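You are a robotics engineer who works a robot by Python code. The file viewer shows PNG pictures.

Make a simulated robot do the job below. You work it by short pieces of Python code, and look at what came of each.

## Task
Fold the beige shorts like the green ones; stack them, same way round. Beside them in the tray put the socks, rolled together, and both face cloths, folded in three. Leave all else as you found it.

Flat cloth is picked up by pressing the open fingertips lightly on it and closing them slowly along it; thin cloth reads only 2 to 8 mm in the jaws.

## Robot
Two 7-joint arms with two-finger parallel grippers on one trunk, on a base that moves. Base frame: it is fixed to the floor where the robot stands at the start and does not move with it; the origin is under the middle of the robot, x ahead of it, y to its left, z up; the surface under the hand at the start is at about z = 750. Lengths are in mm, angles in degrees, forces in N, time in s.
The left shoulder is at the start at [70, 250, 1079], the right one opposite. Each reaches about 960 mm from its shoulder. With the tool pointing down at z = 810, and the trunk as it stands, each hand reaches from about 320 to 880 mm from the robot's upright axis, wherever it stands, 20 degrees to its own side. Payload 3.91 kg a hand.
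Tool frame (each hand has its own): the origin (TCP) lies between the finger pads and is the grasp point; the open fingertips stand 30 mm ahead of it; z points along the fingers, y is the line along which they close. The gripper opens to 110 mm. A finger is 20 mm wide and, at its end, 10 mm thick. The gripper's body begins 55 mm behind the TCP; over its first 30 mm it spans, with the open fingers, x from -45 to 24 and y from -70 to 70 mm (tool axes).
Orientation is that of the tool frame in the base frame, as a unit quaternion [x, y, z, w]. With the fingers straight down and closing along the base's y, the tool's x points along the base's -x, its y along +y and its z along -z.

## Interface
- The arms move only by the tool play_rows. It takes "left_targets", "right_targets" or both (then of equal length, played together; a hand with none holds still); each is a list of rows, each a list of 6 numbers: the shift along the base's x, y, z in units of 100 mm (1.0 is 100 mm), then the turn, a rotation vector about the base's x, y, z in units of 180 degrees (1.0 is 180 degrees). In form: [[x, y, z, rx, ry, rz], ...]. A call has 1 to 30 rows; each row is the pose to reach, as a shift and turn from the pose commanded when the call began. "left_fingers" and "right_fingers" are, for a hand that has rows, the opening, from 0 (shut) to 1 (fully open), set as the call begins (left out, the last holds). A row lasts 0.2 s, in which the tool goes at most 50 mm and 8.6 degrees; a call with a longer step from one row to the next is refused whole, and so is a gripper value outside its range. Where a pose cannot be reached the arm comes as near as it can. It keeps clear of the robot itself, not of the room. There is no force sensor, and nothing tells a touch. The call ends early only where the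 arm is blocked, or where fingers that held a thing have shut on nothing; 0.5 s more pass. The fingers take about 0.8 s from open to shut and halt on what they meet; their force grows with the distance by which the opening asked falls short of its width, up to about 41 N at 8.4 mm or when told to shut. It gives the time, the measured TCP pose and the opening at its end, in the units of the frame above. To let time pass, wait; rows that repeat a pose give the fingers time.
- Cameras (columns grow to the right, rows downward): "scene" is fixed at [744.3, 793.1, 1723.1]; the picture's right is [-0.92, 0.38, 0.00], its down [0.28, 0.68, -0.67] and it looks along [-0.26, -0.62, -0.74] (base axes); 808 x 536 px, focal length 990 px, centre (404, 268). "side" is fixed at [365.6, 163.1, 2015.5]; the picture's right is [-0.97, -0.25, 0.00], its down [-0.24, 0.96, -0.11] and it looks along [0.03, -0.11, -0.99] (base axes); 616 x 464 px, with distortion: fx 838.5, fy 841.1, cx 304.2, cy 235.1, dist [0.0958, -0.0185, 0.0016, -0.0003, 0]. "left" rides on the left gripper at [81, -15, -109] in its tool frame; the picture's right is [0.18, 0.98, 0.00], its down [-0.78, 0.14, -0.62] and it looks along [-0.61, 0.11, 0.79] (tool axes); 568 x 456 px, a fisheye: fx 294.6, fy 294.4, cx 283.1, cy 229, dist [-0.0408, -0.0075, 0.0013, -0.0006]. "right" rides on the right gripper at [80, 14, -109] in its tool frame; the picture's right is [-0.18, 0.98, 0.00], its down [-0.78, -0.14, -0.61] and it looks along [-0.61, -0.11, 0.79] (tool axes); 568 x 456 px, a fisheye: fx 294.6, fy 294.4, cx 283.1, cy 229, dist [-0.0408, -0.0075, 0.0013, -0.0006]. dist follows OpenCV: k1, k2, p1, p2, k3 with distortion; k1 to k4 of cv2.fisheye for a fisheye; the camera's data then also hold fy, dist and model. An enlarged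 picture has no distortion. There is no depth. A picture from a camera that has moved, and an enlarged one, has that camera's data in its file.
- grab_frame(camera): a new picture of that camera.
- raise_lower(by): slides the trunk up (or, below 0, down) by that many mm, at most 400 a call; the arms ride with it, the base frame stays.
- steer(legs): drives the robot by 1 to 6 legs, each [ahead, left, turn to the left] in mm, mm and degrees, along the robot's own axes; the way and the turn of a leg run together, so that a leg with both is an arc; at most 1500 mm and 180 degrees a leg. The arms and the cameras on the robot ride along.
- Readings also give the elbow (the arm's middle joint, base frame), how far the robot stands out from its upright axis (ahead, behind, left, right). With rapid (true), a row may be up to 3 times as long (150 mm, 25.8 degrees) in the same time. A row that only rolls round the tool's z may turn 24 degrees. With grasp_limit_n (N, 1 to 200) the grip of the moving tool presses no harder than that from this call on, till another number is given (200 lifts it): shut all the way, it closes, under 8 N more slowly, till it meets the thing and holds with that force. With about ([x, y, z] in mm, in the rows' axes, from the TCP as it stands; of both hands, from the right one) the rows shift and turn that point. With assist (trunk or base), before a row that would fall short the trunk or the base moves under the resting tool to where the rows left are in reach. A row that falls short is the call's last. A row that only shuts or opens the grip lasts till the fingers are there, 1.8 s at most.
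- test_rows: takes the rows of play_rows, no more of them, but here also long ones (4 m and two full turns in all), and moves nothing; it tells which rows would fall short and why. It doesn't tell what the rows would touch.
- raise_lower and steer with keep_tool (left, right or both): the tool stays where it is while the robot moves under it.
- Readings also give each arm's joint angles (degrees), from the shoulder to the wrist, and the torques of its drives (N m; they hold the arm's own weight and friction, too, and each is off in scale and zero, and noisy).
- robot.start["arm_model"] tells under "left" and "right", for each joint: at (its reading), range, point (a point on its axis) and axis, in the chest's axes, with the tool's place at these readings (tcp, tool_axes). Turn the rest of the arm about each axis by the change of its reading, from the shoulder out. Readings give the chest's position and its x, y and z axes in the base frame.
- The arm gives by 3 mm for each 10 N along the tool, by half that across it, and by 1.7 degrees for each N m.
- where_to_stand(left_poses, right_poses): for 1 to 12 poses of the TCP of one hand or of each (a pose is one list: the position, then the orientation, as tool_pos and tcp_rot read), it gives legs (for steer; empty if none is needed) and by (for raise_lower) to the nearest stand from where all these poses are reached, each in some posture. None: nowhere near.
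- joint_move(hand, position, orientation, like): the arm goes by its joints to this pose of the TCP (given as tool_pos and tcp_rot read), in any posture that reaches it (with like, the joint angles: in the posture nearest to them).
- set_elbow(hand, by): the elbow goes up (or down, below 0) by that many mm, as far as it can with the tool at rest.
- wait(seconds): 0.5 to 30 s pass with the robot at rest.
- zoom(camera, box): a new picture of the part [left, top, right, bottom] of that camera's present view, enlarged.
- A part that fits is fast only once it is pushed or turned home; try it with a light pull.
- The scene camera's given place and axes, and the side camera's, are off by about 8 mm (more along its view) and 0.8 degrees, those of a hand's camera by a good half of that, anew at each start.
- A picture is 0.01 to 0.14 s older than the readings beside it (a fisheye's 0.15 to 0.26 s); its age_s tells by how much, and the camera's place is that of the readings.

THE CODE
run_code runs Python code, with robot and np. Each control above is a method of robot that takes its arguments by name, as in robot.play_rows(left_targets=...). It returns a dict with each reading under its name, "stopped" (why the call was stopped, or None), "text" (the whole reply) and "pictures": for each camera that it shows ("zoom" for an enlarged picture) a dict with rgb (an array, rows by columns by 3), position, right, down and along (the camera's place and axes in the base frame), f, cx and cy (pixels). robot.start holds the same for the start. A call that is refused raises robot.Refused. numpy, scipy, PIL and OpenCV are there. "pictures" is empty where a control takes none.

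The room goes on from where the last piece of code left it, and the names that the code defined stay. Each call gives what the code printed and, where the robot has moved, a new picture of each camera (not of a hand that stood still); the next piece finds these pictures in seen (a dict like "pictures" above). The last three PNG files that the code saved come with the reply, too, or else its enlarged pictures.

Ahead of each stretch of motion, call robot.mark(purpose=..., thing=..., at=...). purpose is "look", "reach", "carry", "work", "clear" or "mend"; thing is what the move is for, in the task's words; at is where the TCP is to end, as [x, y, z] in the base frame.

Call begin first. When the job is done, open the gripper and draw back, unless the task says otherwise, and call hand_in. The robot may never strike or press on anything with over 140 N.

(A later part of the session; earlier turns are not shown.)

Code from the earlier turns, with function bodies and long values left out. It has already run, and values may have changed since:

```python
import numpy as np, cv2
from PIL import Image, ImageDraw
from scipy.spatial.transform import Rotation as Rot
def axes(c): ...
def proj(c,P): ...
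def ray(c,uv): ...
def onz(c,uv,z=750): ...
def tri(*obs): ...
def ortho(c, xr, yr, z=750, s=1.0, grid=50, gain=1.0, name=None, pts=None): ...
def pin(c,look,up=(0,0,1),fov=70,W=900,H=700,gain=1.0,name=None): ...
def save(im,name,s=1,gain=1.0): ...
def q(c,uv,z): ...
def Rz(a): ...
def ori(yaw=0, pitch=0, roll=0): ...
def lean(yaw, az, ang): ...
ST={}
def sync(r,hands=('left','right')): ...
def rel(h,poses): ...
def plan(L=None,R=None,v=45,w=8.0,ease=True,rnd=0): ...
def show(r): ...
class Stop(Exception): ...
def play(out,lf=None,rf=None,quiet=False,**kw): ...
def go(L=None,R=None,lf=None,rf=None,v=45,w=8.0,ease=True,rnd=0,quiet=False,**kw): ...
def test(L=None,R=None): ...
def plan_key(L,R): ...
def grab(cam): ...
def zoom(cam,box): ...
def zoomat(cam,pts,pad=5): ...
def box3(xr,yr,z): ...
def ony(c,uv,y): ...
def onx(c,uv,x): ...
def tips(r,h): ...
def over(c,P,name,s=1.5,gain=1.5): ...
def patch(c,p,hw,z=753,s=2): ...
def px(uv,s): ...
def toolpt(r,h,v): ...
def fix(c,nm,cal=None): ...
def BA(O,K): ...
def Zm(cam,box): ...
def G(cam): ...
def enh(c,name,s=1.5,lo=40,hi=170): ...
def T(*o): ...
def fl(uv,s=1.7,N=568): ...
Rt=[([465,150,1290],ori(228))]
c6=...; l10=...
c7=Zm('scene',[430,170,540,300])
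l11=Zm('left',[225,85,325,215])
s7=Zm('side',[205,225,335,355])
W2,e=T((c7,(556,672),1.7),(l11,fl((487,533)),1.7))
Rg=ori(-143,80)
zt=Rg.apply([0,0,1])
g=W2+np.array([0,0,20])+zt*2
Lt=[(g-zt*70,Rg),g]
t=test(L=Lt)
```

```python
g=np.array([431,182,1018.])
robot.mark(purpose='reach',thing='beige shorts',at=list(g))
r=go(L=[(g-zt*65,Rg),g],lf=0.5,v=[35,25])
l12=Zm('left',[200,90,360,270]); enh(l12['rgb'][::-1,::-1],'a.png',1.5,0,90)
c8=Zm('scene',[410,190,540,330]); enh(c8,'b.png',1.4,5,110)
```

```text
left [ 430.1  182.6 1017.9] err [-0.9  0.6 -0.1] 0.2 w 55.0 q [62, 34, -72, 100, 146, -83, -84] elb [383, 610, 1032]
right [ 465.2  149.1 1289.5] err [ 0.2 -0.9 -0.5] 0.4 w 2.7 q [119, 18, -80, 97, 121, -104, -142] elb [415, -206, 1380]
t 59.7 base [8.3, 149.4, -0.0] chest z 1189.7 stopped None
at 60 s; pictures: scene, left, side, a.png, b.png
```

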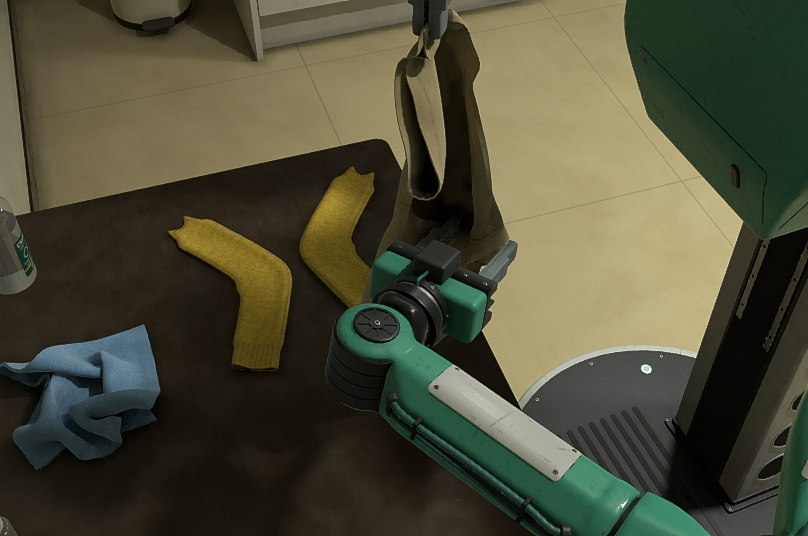

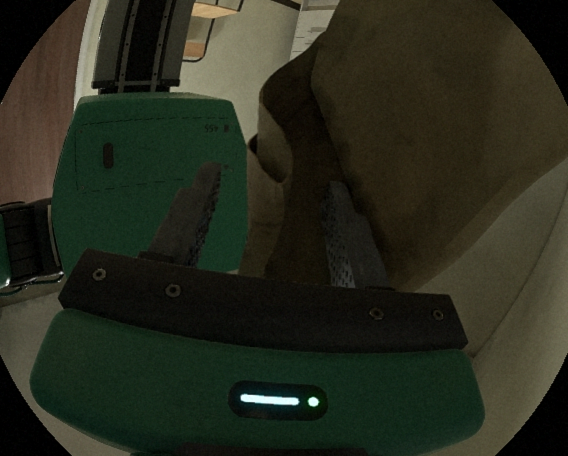

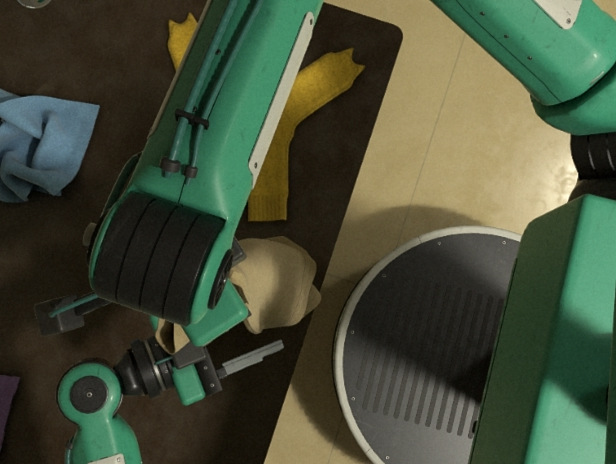

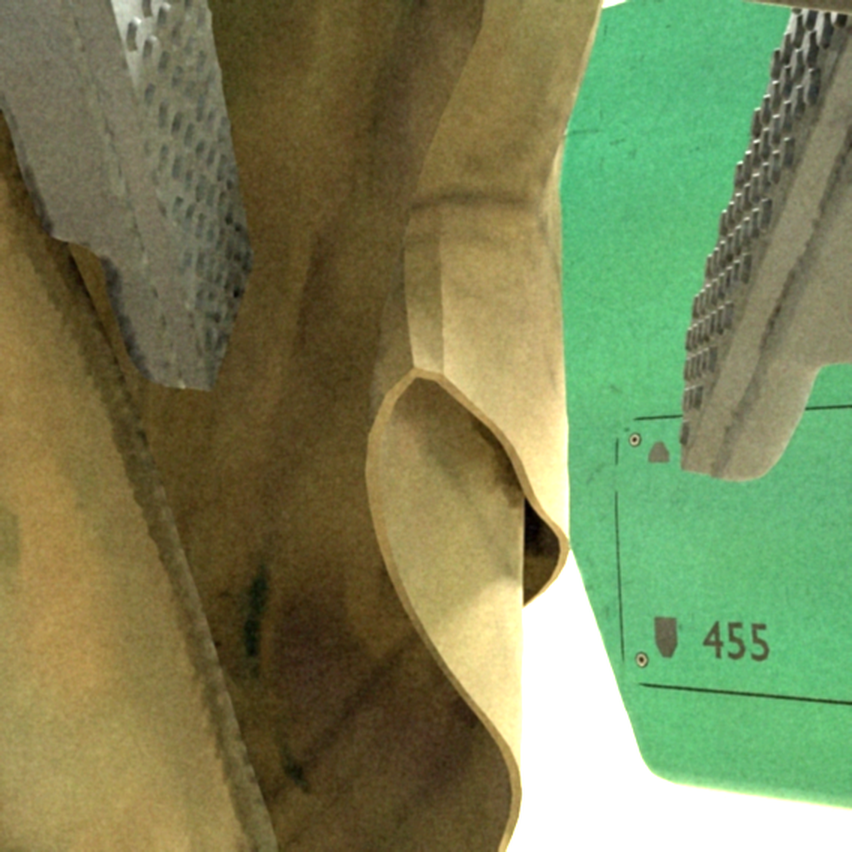

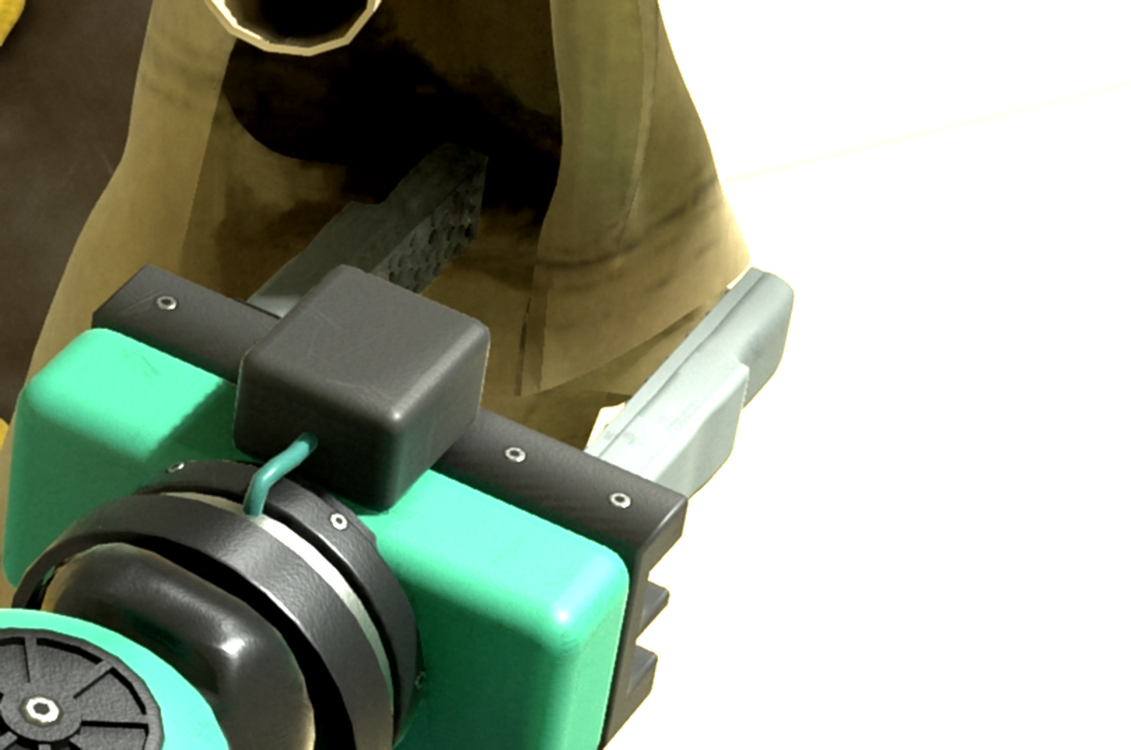

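```python
W2n,e=T((c8,(525,393),1.4),(l12,fl((425,375),1.5),1.5)); print(W2n,e, Rg.inv().apply(W2n-np.array(ST['left_tool_pos'])))
R3=G('right')
print(proj(R3,[[347,622,980],[363,890,975],[383,610,1032]]))
r8=Zm('right',[20,0,160,110]); save(r8,'a.png',s=1.7,gain=1.6)
over(r8,np.array([[347,622,980],[363,890,975],[383,610,1032],[368,622,808],[388,890,808]]),'a.png',s=1.7,gain=1.6)
```

```text
[436. 187. 998.] [0.1, 0.1] [20.87571369  0.03671239 -3.79252292]
[[34.04618941 36.57540703]
 [-9.34820629 10.45951928]
 [25.75179261 24.92388095]]
at 60 s; pictures: a.png
```

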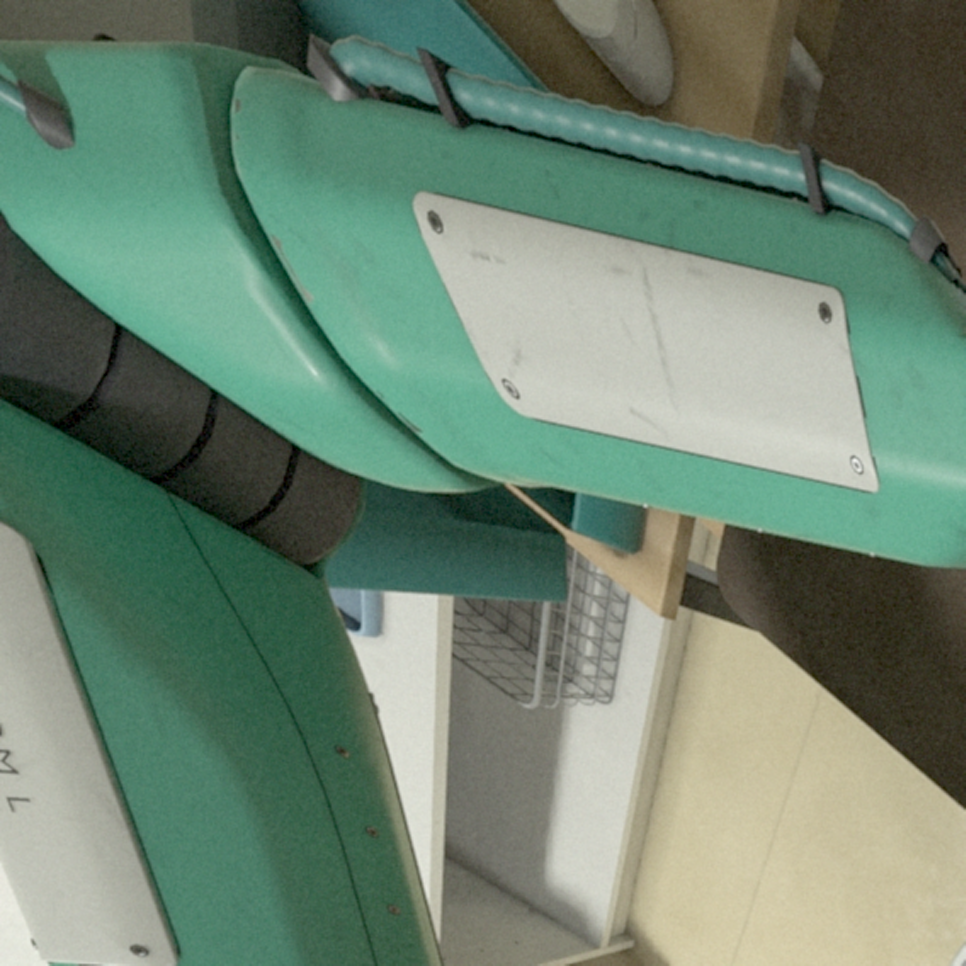

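```python
src=open('lib.py').read().replace("bad=~(r2<2.5)","bad=~(r2<(2.5 if m=='radial' else 60))"); open('lib.py','w').write(src); exec(src)
r=go(L=[g],lf=0.0,grasp_limit_n=35)
r=robot.set_elbow(hand='left',by=160); show(r)
r9=Zm('right',[20,0,160,110])
over(r9,np.array([[347,622,980],[363,890,975],[383,610,1032],[368,622,808],[388,890,808],[328,622,801],[324,622,840]]),'a.png',s=1.7,gain=1.6)
```

```text
left [ 430.1  182.6 1017.6] err [-0.9  0.6 -0.4] 0.5 w 2.9 q [61, 34, -72, 100, 146, -83, -84] elb [383, 610, 1031]
right [ 465.2  149.1 1289.5] err [ 0.2 -0.9 -0.5] 0.4 w 2.7 q [119, 18, -80, 97, 121, -104, -142] elb [415, -206, 1380]
t 61.8 base [8.3, 149.4, -0.0] chest z 1189.7 stopped None
left [ 430.2  182.1 1017.4] err [-0.8  0.1 -0.6] 0.3 w 2.9 q [81, 35, -99, 100, 163, -75, -100] elb [413, 617, 1135]
right [ 465.   148.6 1289.2] err [ 0.  -1.4 -0.8] 0.4 w 2.7 q [119, 18, -80, 97, 121, -104, -142] elb [415, -205, 1380]
t 63.1 base [8.3, 149.4, -0.0] chest z 1189.4 stopped None
at 63 s; pictures: scene, left, side, a.png
```

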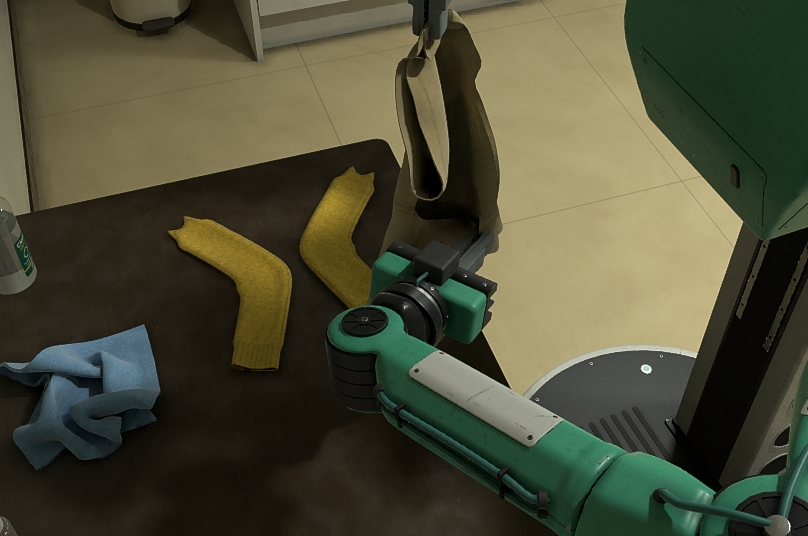

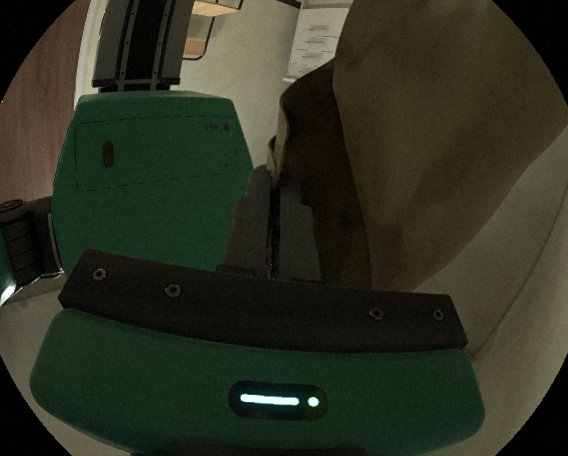

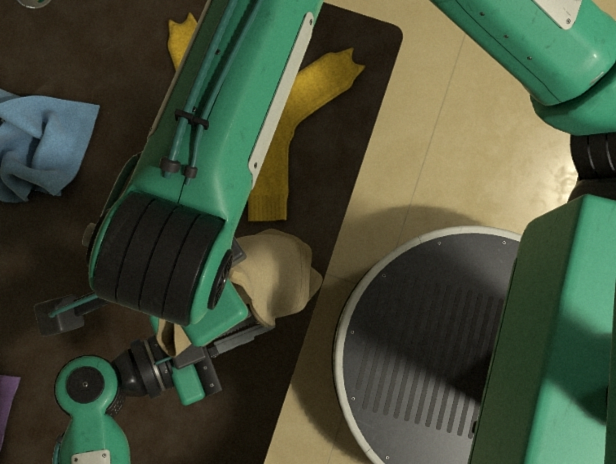

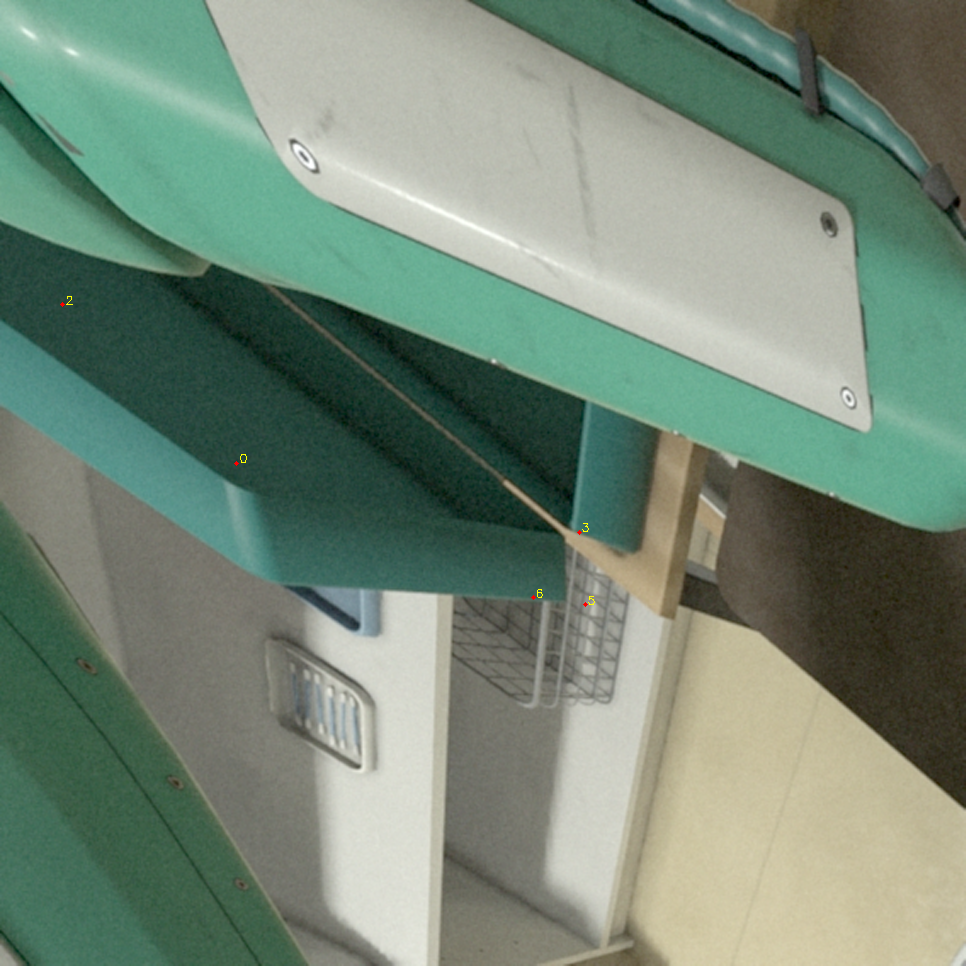

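```python
def tcp_from_tip(tip,R_): return np.array(tip,float)-R_.apply([0,0,25])
Lt=[];Rt=[]
for f in (0.25,0.5,0.75,1.0):
    Rr=ori(228-138*f); tipR=np.array([465,150,1265])+f*np.array([-45,10,-55])
    az=np.radians(140-50*min(1,f*1.6)); el=np.radians(-78+78*f)
    tipL=tipR+(252+6*f)*np.array([np.cos(el)*np.cos(az),np.cos(el)*np.sin(az),np.sin(el)])
    Rl=ori(-143+53*min(1,f*1.2),80*(1-f))
    Rt.append((tcp_from_tip(tipR,Rr),Rr)); Lt.append((tcp_from_tip(tipL,Rl),Rl))
    print(Rt[-1][0].round(),Lt[-1][0].round())
t=test(L=Lt,R=Rt)
if 'every row' in t['text']:
    robot.mark(purpose='work',thing='beige shorts',at=list(Lt[-1][0]))
    r=go(R=Rt,L=Lt,v=35,w=7.5,rnd=1)
```

```text
[ 454.  152. 1276.] [ 401.  284. 1048.]
[ 442.  155. 1262.] [ 414.  365. 1096.]
[ 431.  158. 1249.] [ 432.  408. 1162.]
[ 420.  160. 1235.] [ 420.  418. 1235.]
every row is in reach
left [ 418.7  418.1 1233.9] err [-1.3  0.1 -1.1] 0.2 w 2.9 q [130, 59, -95, 122, 123, -103, -24] elb [251, 736, 1329]
right [ 419.9  159.7 1235.1] err [-0.1 -0.3  0.1] 0.2 w 2.7 q [139, 18, -105, 108, 135, -80, -10] elb [337, -200, 1479]
t 68.5 base [8.3, 149.4, -0.0] chest z 1189.6 stopped None
at 69 s; pictures: scene, right, left, side
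```

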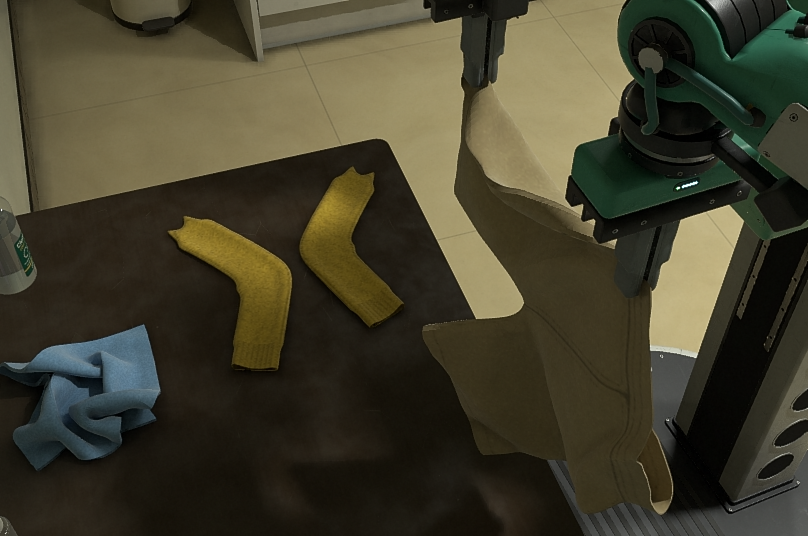

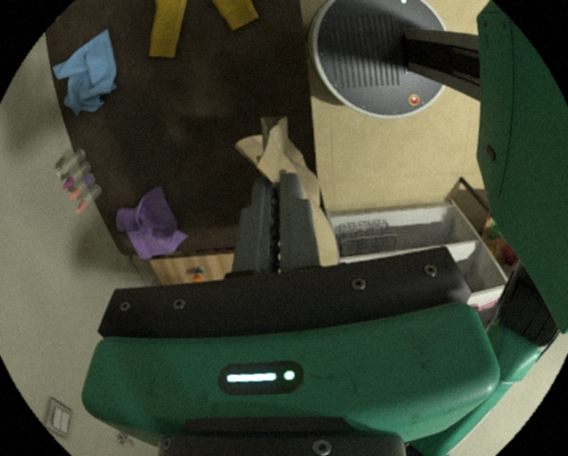

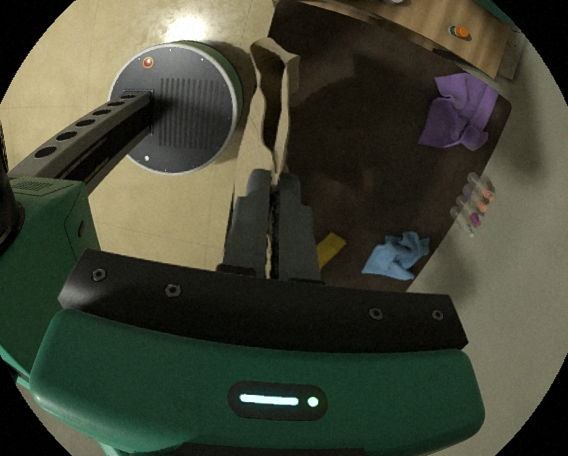

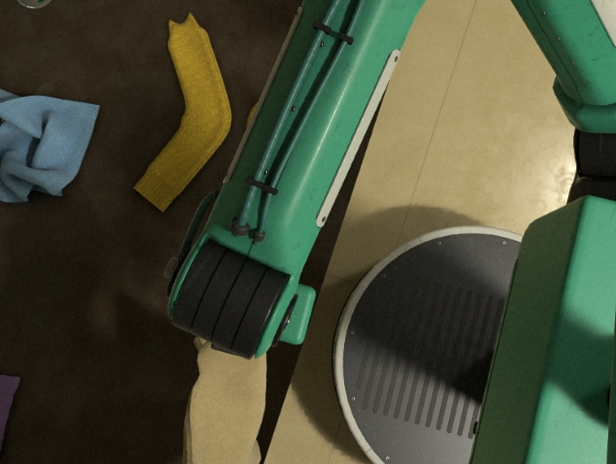

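```python
c9=Zm('scene',[400,60,700,536]); enh(c9,'a.png',1.8,5,120)
def orthoX(c,x,yr,zr,s=1.6,name='b.png'):
    ys=np.arange(yr[0],yr[1],1/s); zs=np.arange(zr[1],zr[0],-1/s); Zz,Y=np.meshgrid(zs,ys,indexing='ij')
    uv=proj(c,np.stack([np.full_like(Y,x),Y,Zz],-1)).astype(np.float32)
    im=cv2.remap(np.ascontiguousarray(c['rgb']),uv[...,0],uv[...,1],cv2.INTER_CUBIC); im=np.clip(im*2.0,0,255).astype(np.uint8)
    for y in range(yr[0],yr[1],50): cv2.line(im,(int((y-yr[0])*s),0),(int((y-yr[0])*s),10),(0,255,255)); cv2.putText(im,str(y),(int((y-yr[0])*s),22),0,0.4,(255,0,0))
    for z in range(zr[0],zr[1],50): cv2.putText(im,'-'+str(z),(0,int((zr[1]-z)*s)+4),0,0.4,(255,0,0))
    Image.fromarray(im).save(name)
orthoX(c9,420,(0,600),(700,1300))
s8=Zm('side',[150,320,310,464]); enh(s8,'c.png',1.2,5,170)
```

```text
at 72 s; pictures: a.png, b.png, c.png
```

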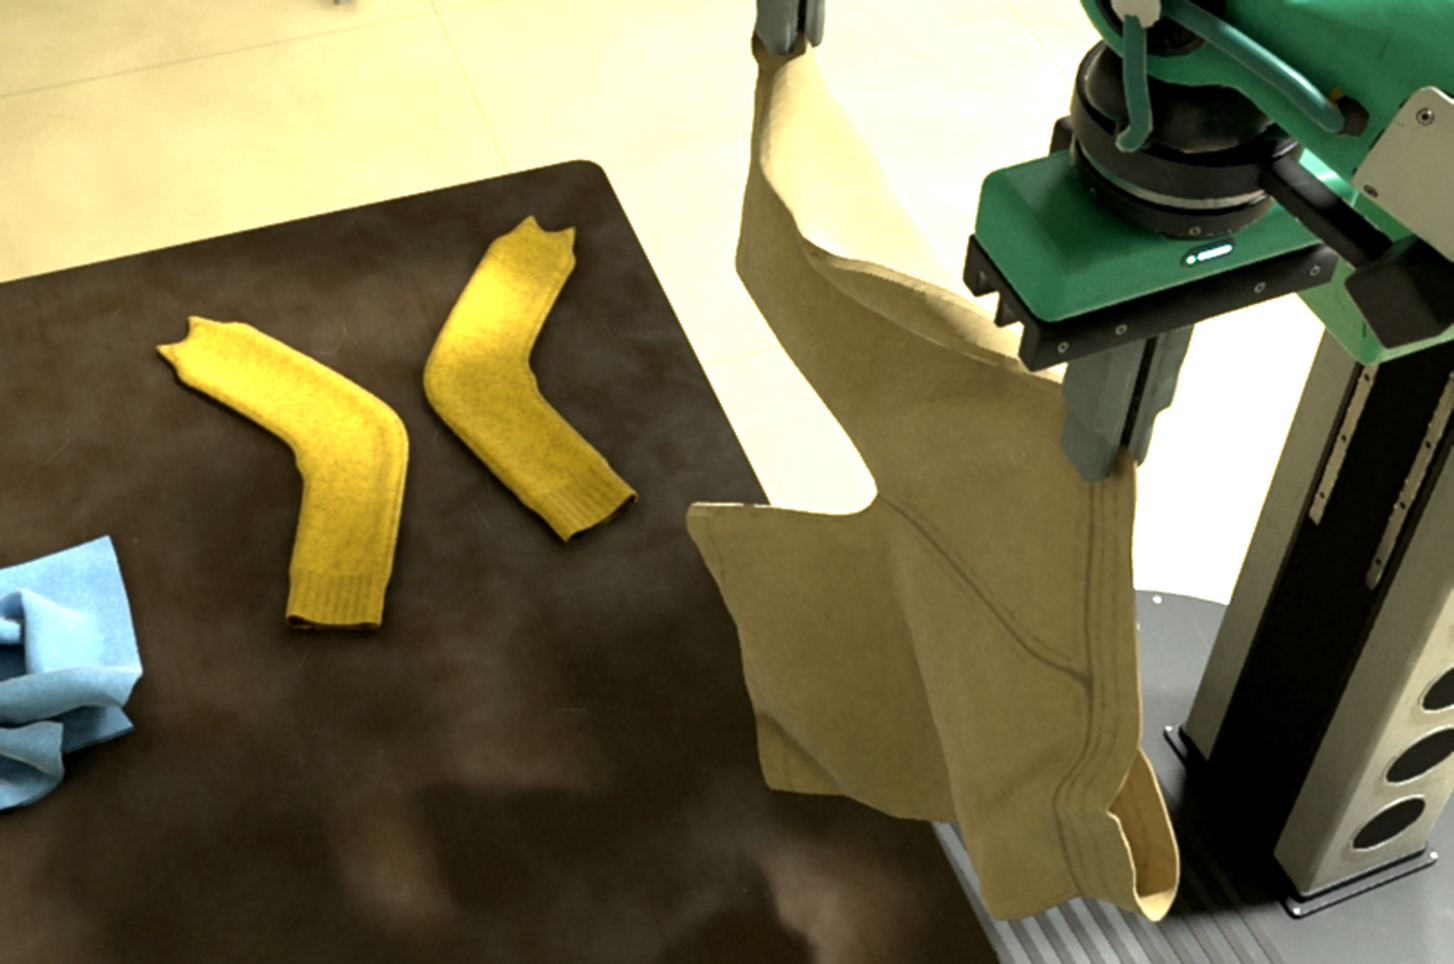

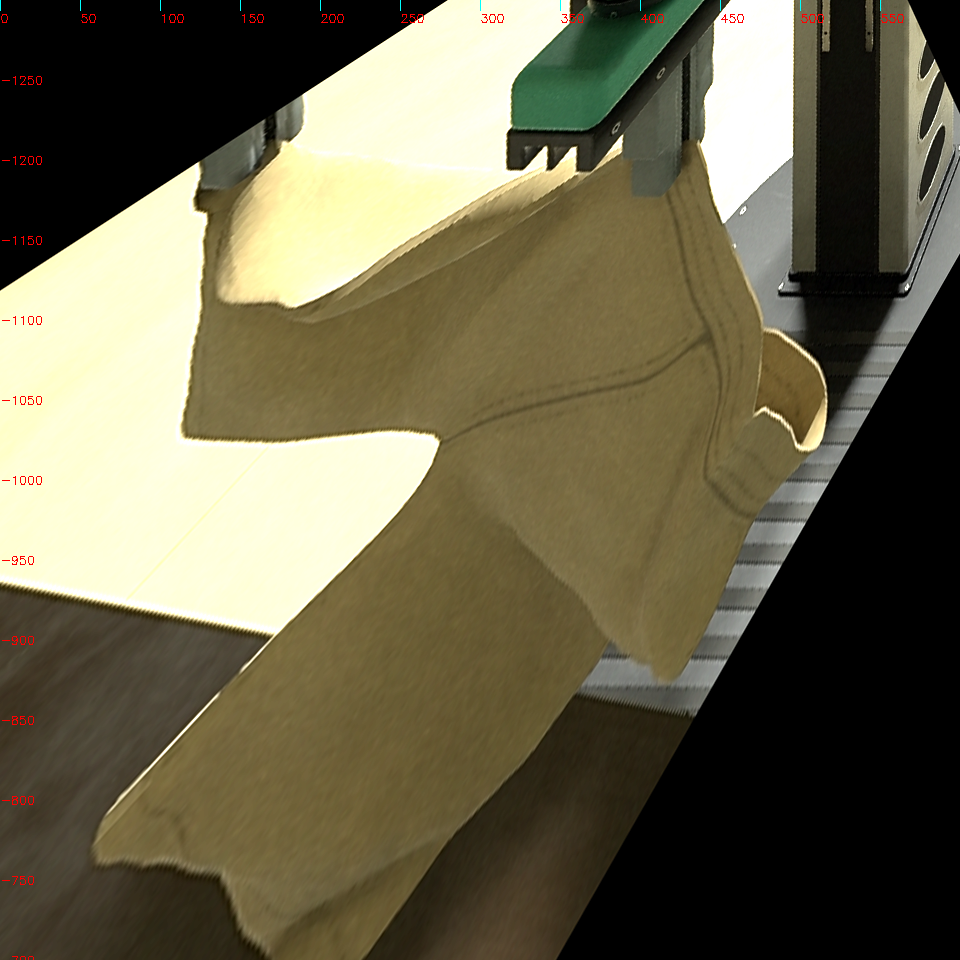

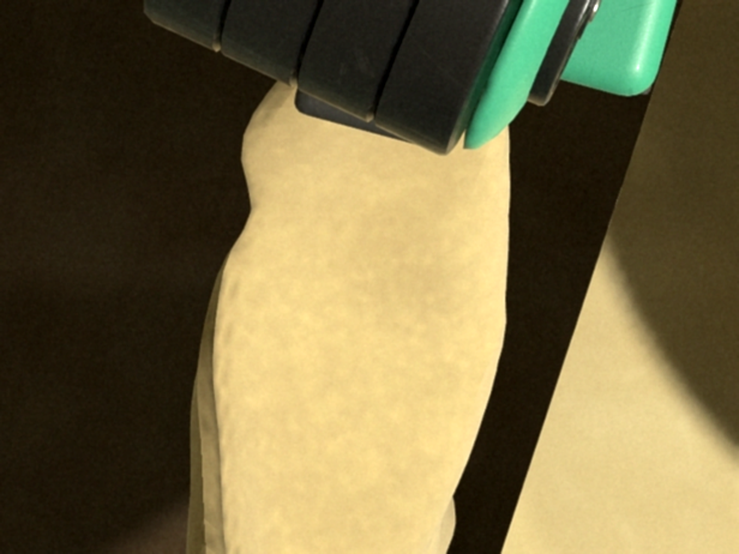

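```python
robot.mark(purpose='work',thing='beige shorts',at=[420,438,1235])
r=go(R=[[420,138,1235]],L=[[420,438,1235]],v=8)
print(r['left_joint torques'],r['right_joint torques'])
c9=Zm('scene',[400,60,700,536]); enh(c9,'a.png',1.8,5,120)
s8=Zm('side',[150,320,310,464]); enh(s8,'c.png',1.2,5,170)
```

```text
left [ 419.1  437.6 1234.4] err [-0.9 -0.4 -0.6] 0.5 w 2.9 q [129, 62, -95, 122, 122, -105, -27] elb [240, 746, 1319]
right [ 419.7  139.4 1234.7] err [-0.3  1.4 -0.3] 0.2 w 2.7 q [140, 20, -106, 110, 135, -80, -11] elb [331, -220, 1477]
t 72.7 base [8.3, 149.4, -0.0] chest z 1189.5 stopped None
[15.07, -8.26, 6.38, -4.64, -0.2, -0.79, 0.27] [25.08, 0.49, 2.56, -3.6, -0.48, -0.26, 0.26]
at 74 s; pictures: scene, right, left, side, a.png, c.png
```

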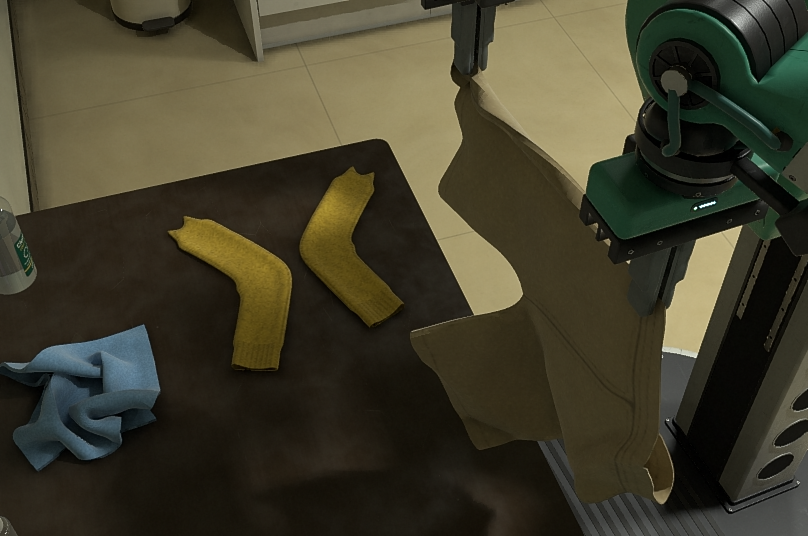

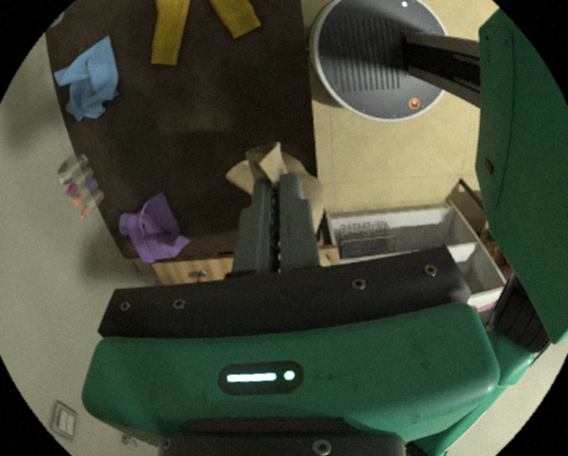

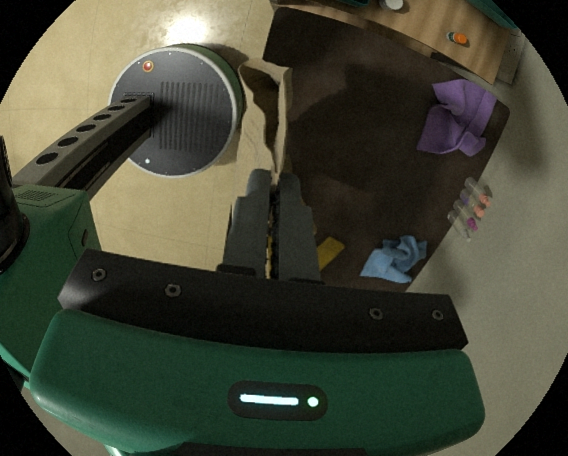

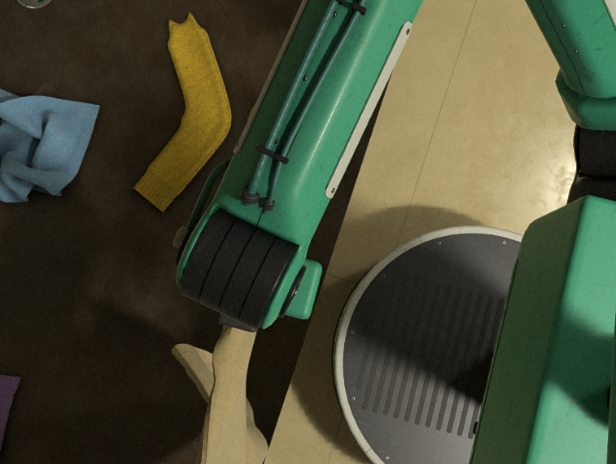

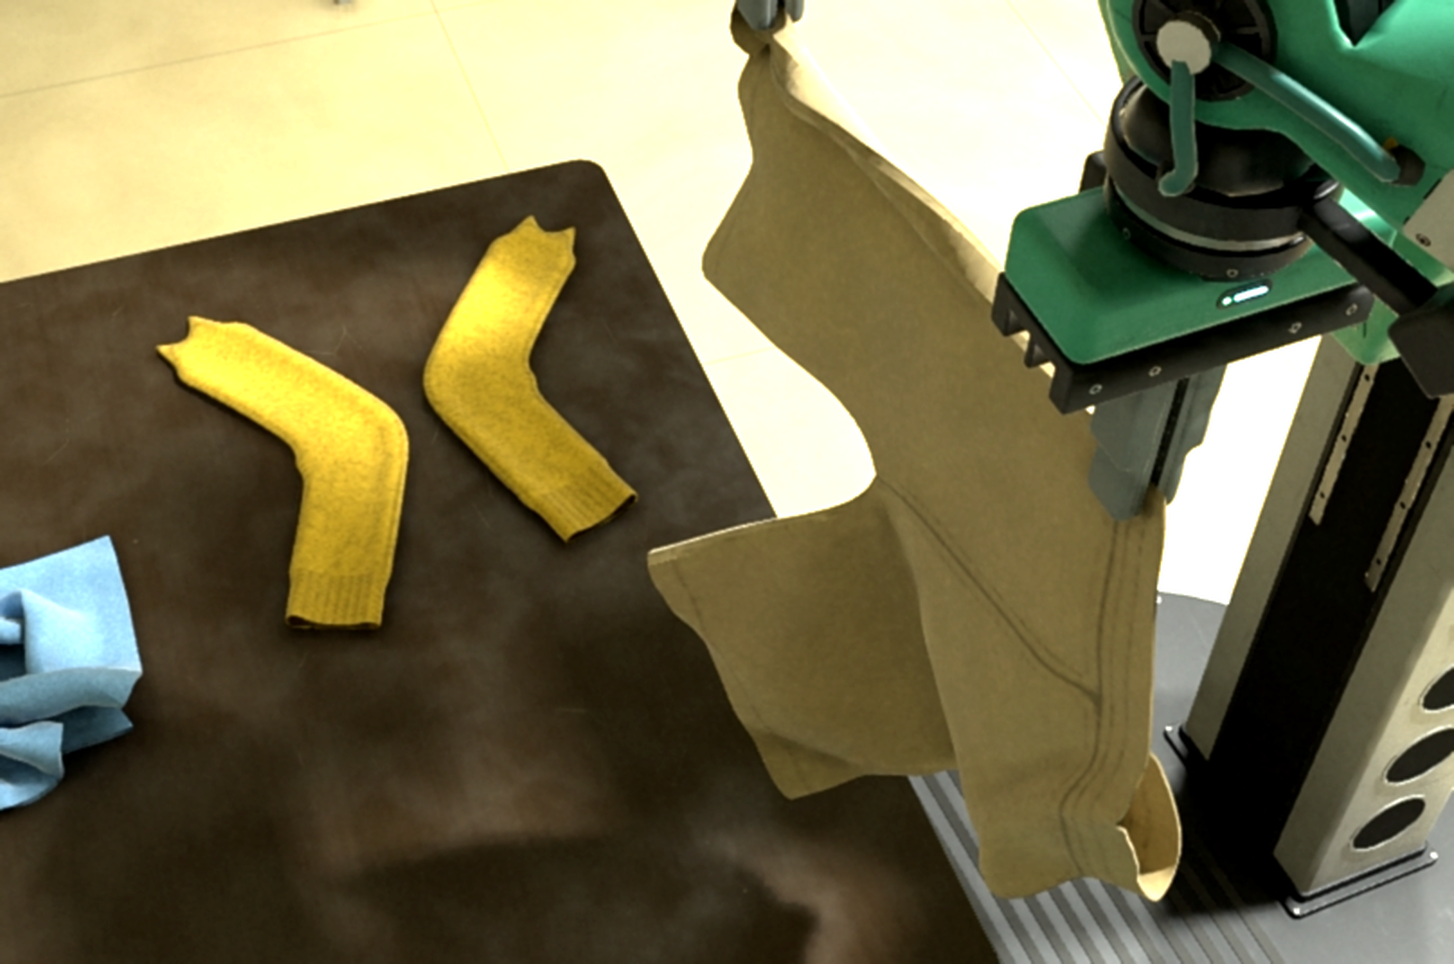

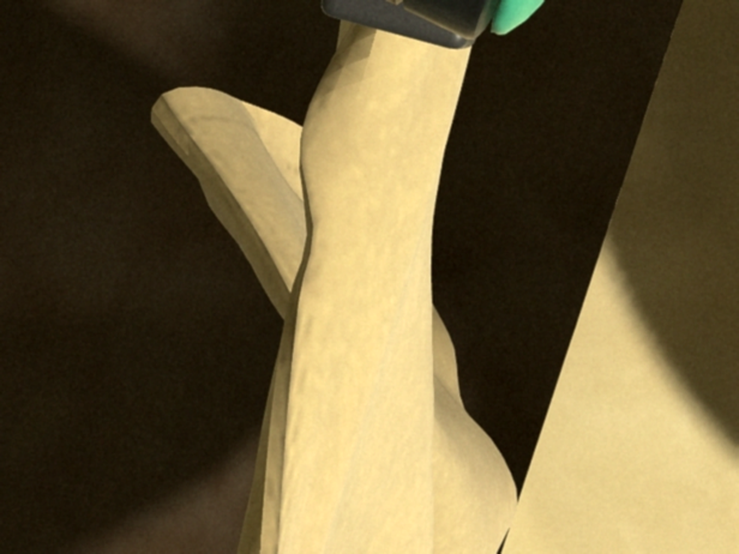

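```python
lib3=r'''
def clear(r=None):
    r=r or ST; out=[]
    for h,sg in (('left',1),('right',-1)):
        ch=np.array(r['chest position']); A=np.array(r['chest axes']); sh=ch+np.array([66,250*sg,0])@A
        el=np.array(r[h+'_elbow']); wr=np.array(r[h+'_tool_pos'])-Rot.from_quat(r[h+'_tcp_rot']).apply([0,0,190])
        P=np.vstack([np.linspace(sh,el,30),np.linspace(el,wr,30)])
        d=lambda lo,hi: np.linalg.norm(P-np.clip(P,lo,hi),axis=1).min()
        out.append((h,'lid',round(d([295,615,800],[372,895,990])),'shelf',round(d([-700,980,0],[350,1400,1280]))))
    print(out)
'''
open('lib3.py','w').write(lib3); exec(lib3)
robot.mark(purpose='work',thing='beige shorts',at=[785,425,1215])
r=robot.set_elbow(hand='left',by=130); show(r)
RL=lean(-90,0,20); RR=lean(90,0,20)
Lt=[([785,425,1215],RL)]; Rt=[([770,130,1215],RR)]
t=test(L=Lt+[[740,425,1150],[560,422,990],[415,420,786]],R=Rt+[[722,129,1150],[540,127,990],[388,126,786]])
```

```text
left [ 418.6  437.  1234.6] err [-1.4 -1.  -0.4] 0.4 w 2.9 q [167, 50, -142, 122, 133, -84, -42] elb [155, 701, 1445]
right [ 419.6  138.2 1234.6] err [-0.4  0.2 -0.4] 0.2 w 2.7 q [140, 20, -106, 110, 135, -80, -11] elb [331, -220, 1476]
t 76.0 base [8.3, 149.4, -0.0] chest z 1189.2 stopped None
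every row is in reach
at 76 s; pictures: scene, side
```

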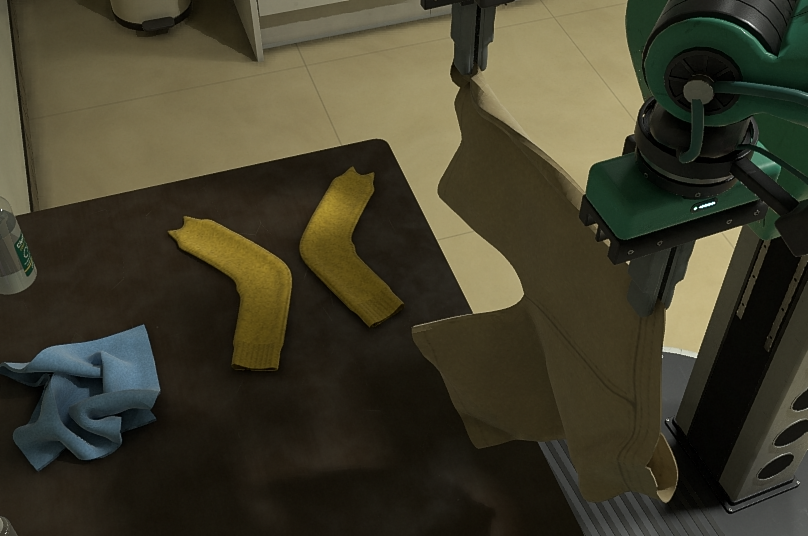

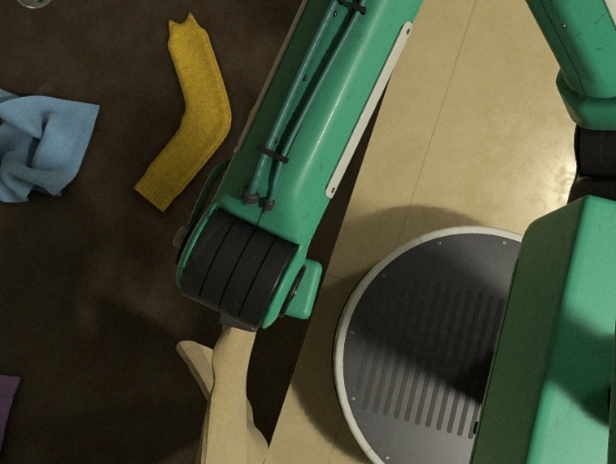

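```python
r=go(L=[([690,428,1225],lean(-90,0,16)),([765,425,1210],RL)],R=[([685,132,1225],lean(90,0,16)),([750,129,1210],RR)],v=[36,18],rnd=1); clear()
```

```text
left [ 763.8  424.8 1209. ] err [-1.2 -0.2 -1. ] 0.4 w 2.9 q [125, 33, -121, 72, 110, -73, -57] elb [368, 603, 1382]
right [ 750.4  129.3 1209.9] err [ 0.4  0.3 -0.1] 0.3 w 2.7 q [122, 8, -116, 65, 112, -74, -39] elb [421, -137, 1397]
t 79.6 base [8.3, 149.4, -0.0] chest z 1189.9 stopped None
[('left', 'lid', 322, 'shelf', 391), ('right', 'lid', 703, 'shelf', 922)]
at 80 s; pictures: scene, right, left, side
```

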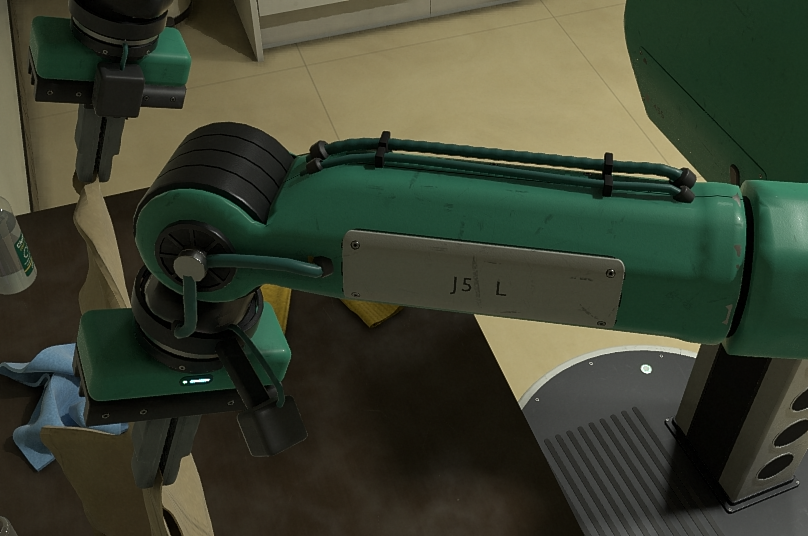

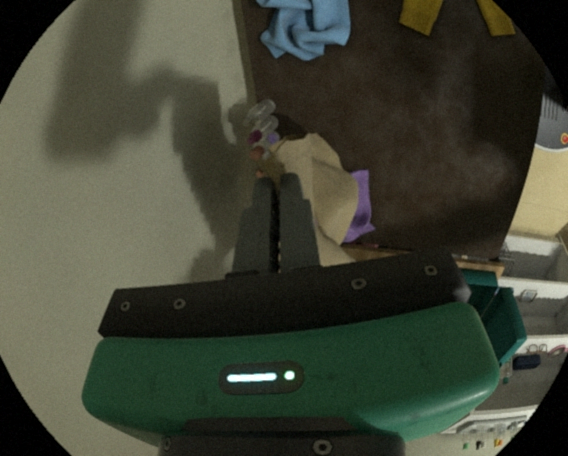

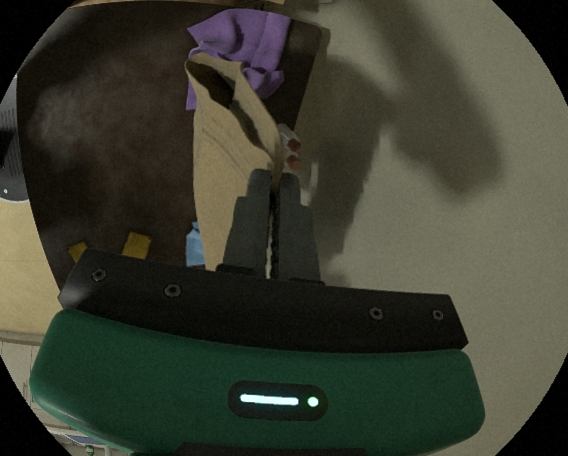

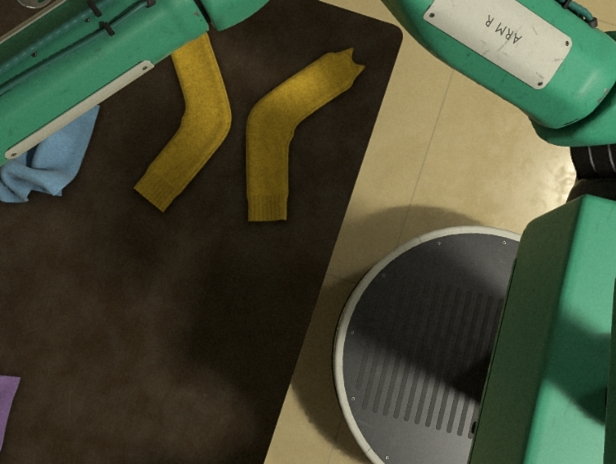

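```python
robot.mark(purpose='work',thing='beige shorts',at=[412,420,786])
r=go(L=[[750,425,1160],[697,424,1115],[520,422,935]],R=[[735,129,1160],[680,128,1115],[500,127,935]],v=36,rnd=1); clear()
```

```text
left [518.2 421.3 934.5] err [-1.8 -0.7 -0.5] 0.2 w 2.9 q [107, 58, -124, 128, 65, -63, -14] elb [299, 733, 1245]
right [499.2 126.7 934.7] err [-0.8 -0.3 -0.3] 0.2 w 2.7 q [116, 11, -129, 120, 75, -54, 22] elb [440, -158, 1354]
t 82.8 base [8.3, 149.4, -0.0] chest z 1188.8 stopped None
[('left', 'lid', 190, 'shelf', 247), ('right', 'lid', 508, 'shelf', 858)]
at 83 s; pictures: scene, right, left, side
```

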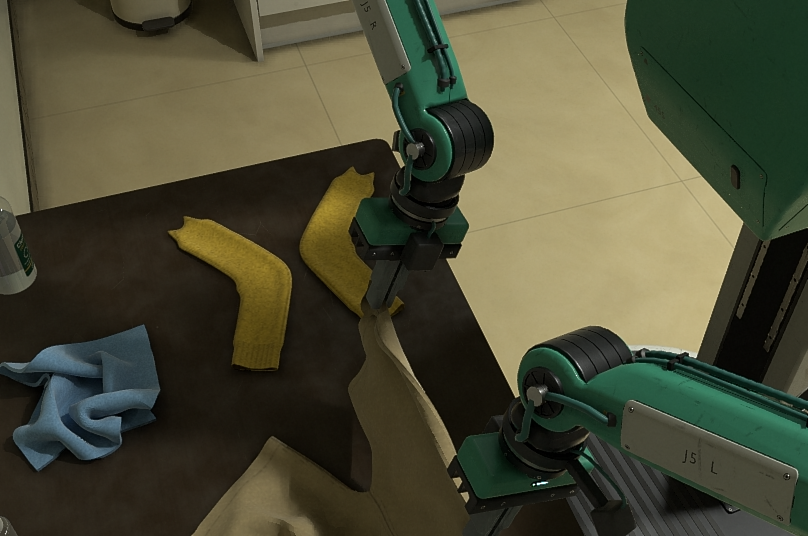

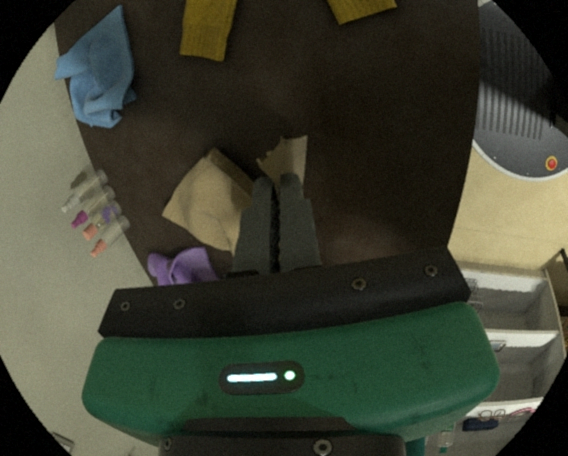

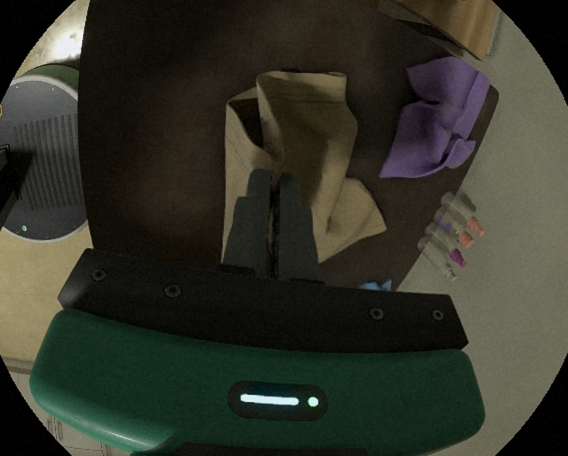

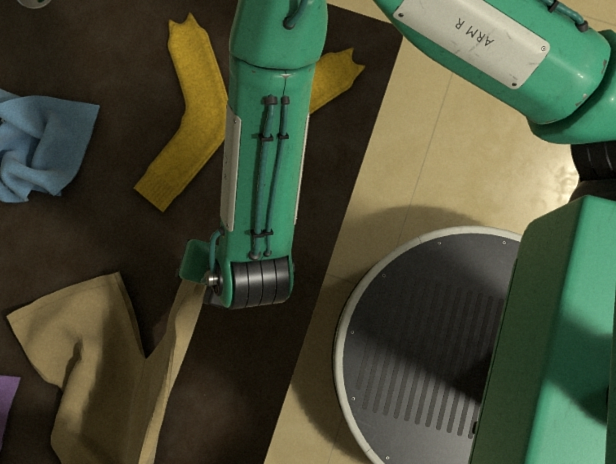

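```python
r=go(L=[[440,421,845],[412,420,786]],R=[[417,127,845],[388,126,786]],v=30,rnd=1); clear()
```

```text
left [410.5 419.  786.4] err [-1.5 -1.   0.4] 0.0 w 2.9 q [80, 60, -125, 133, 31, -63, 4] elb [289, 740, 1141]
right [387.5 125.7 786.8] err [-0.5 -0.3  0.8] 0.4 w 2.7 q [89, 8, -131, 124, 46, -71, 42] elb [478, -140, 1171]
t 85.5 base [8.3, 149.4, -0.0] chest z 1189.6 stopped None
[('left', 'lid', 72, 'shelf', 240), ('right', 'lid', 489, 'shelf', 854)]
at 86 s; pictures: scene, right, left, side
```

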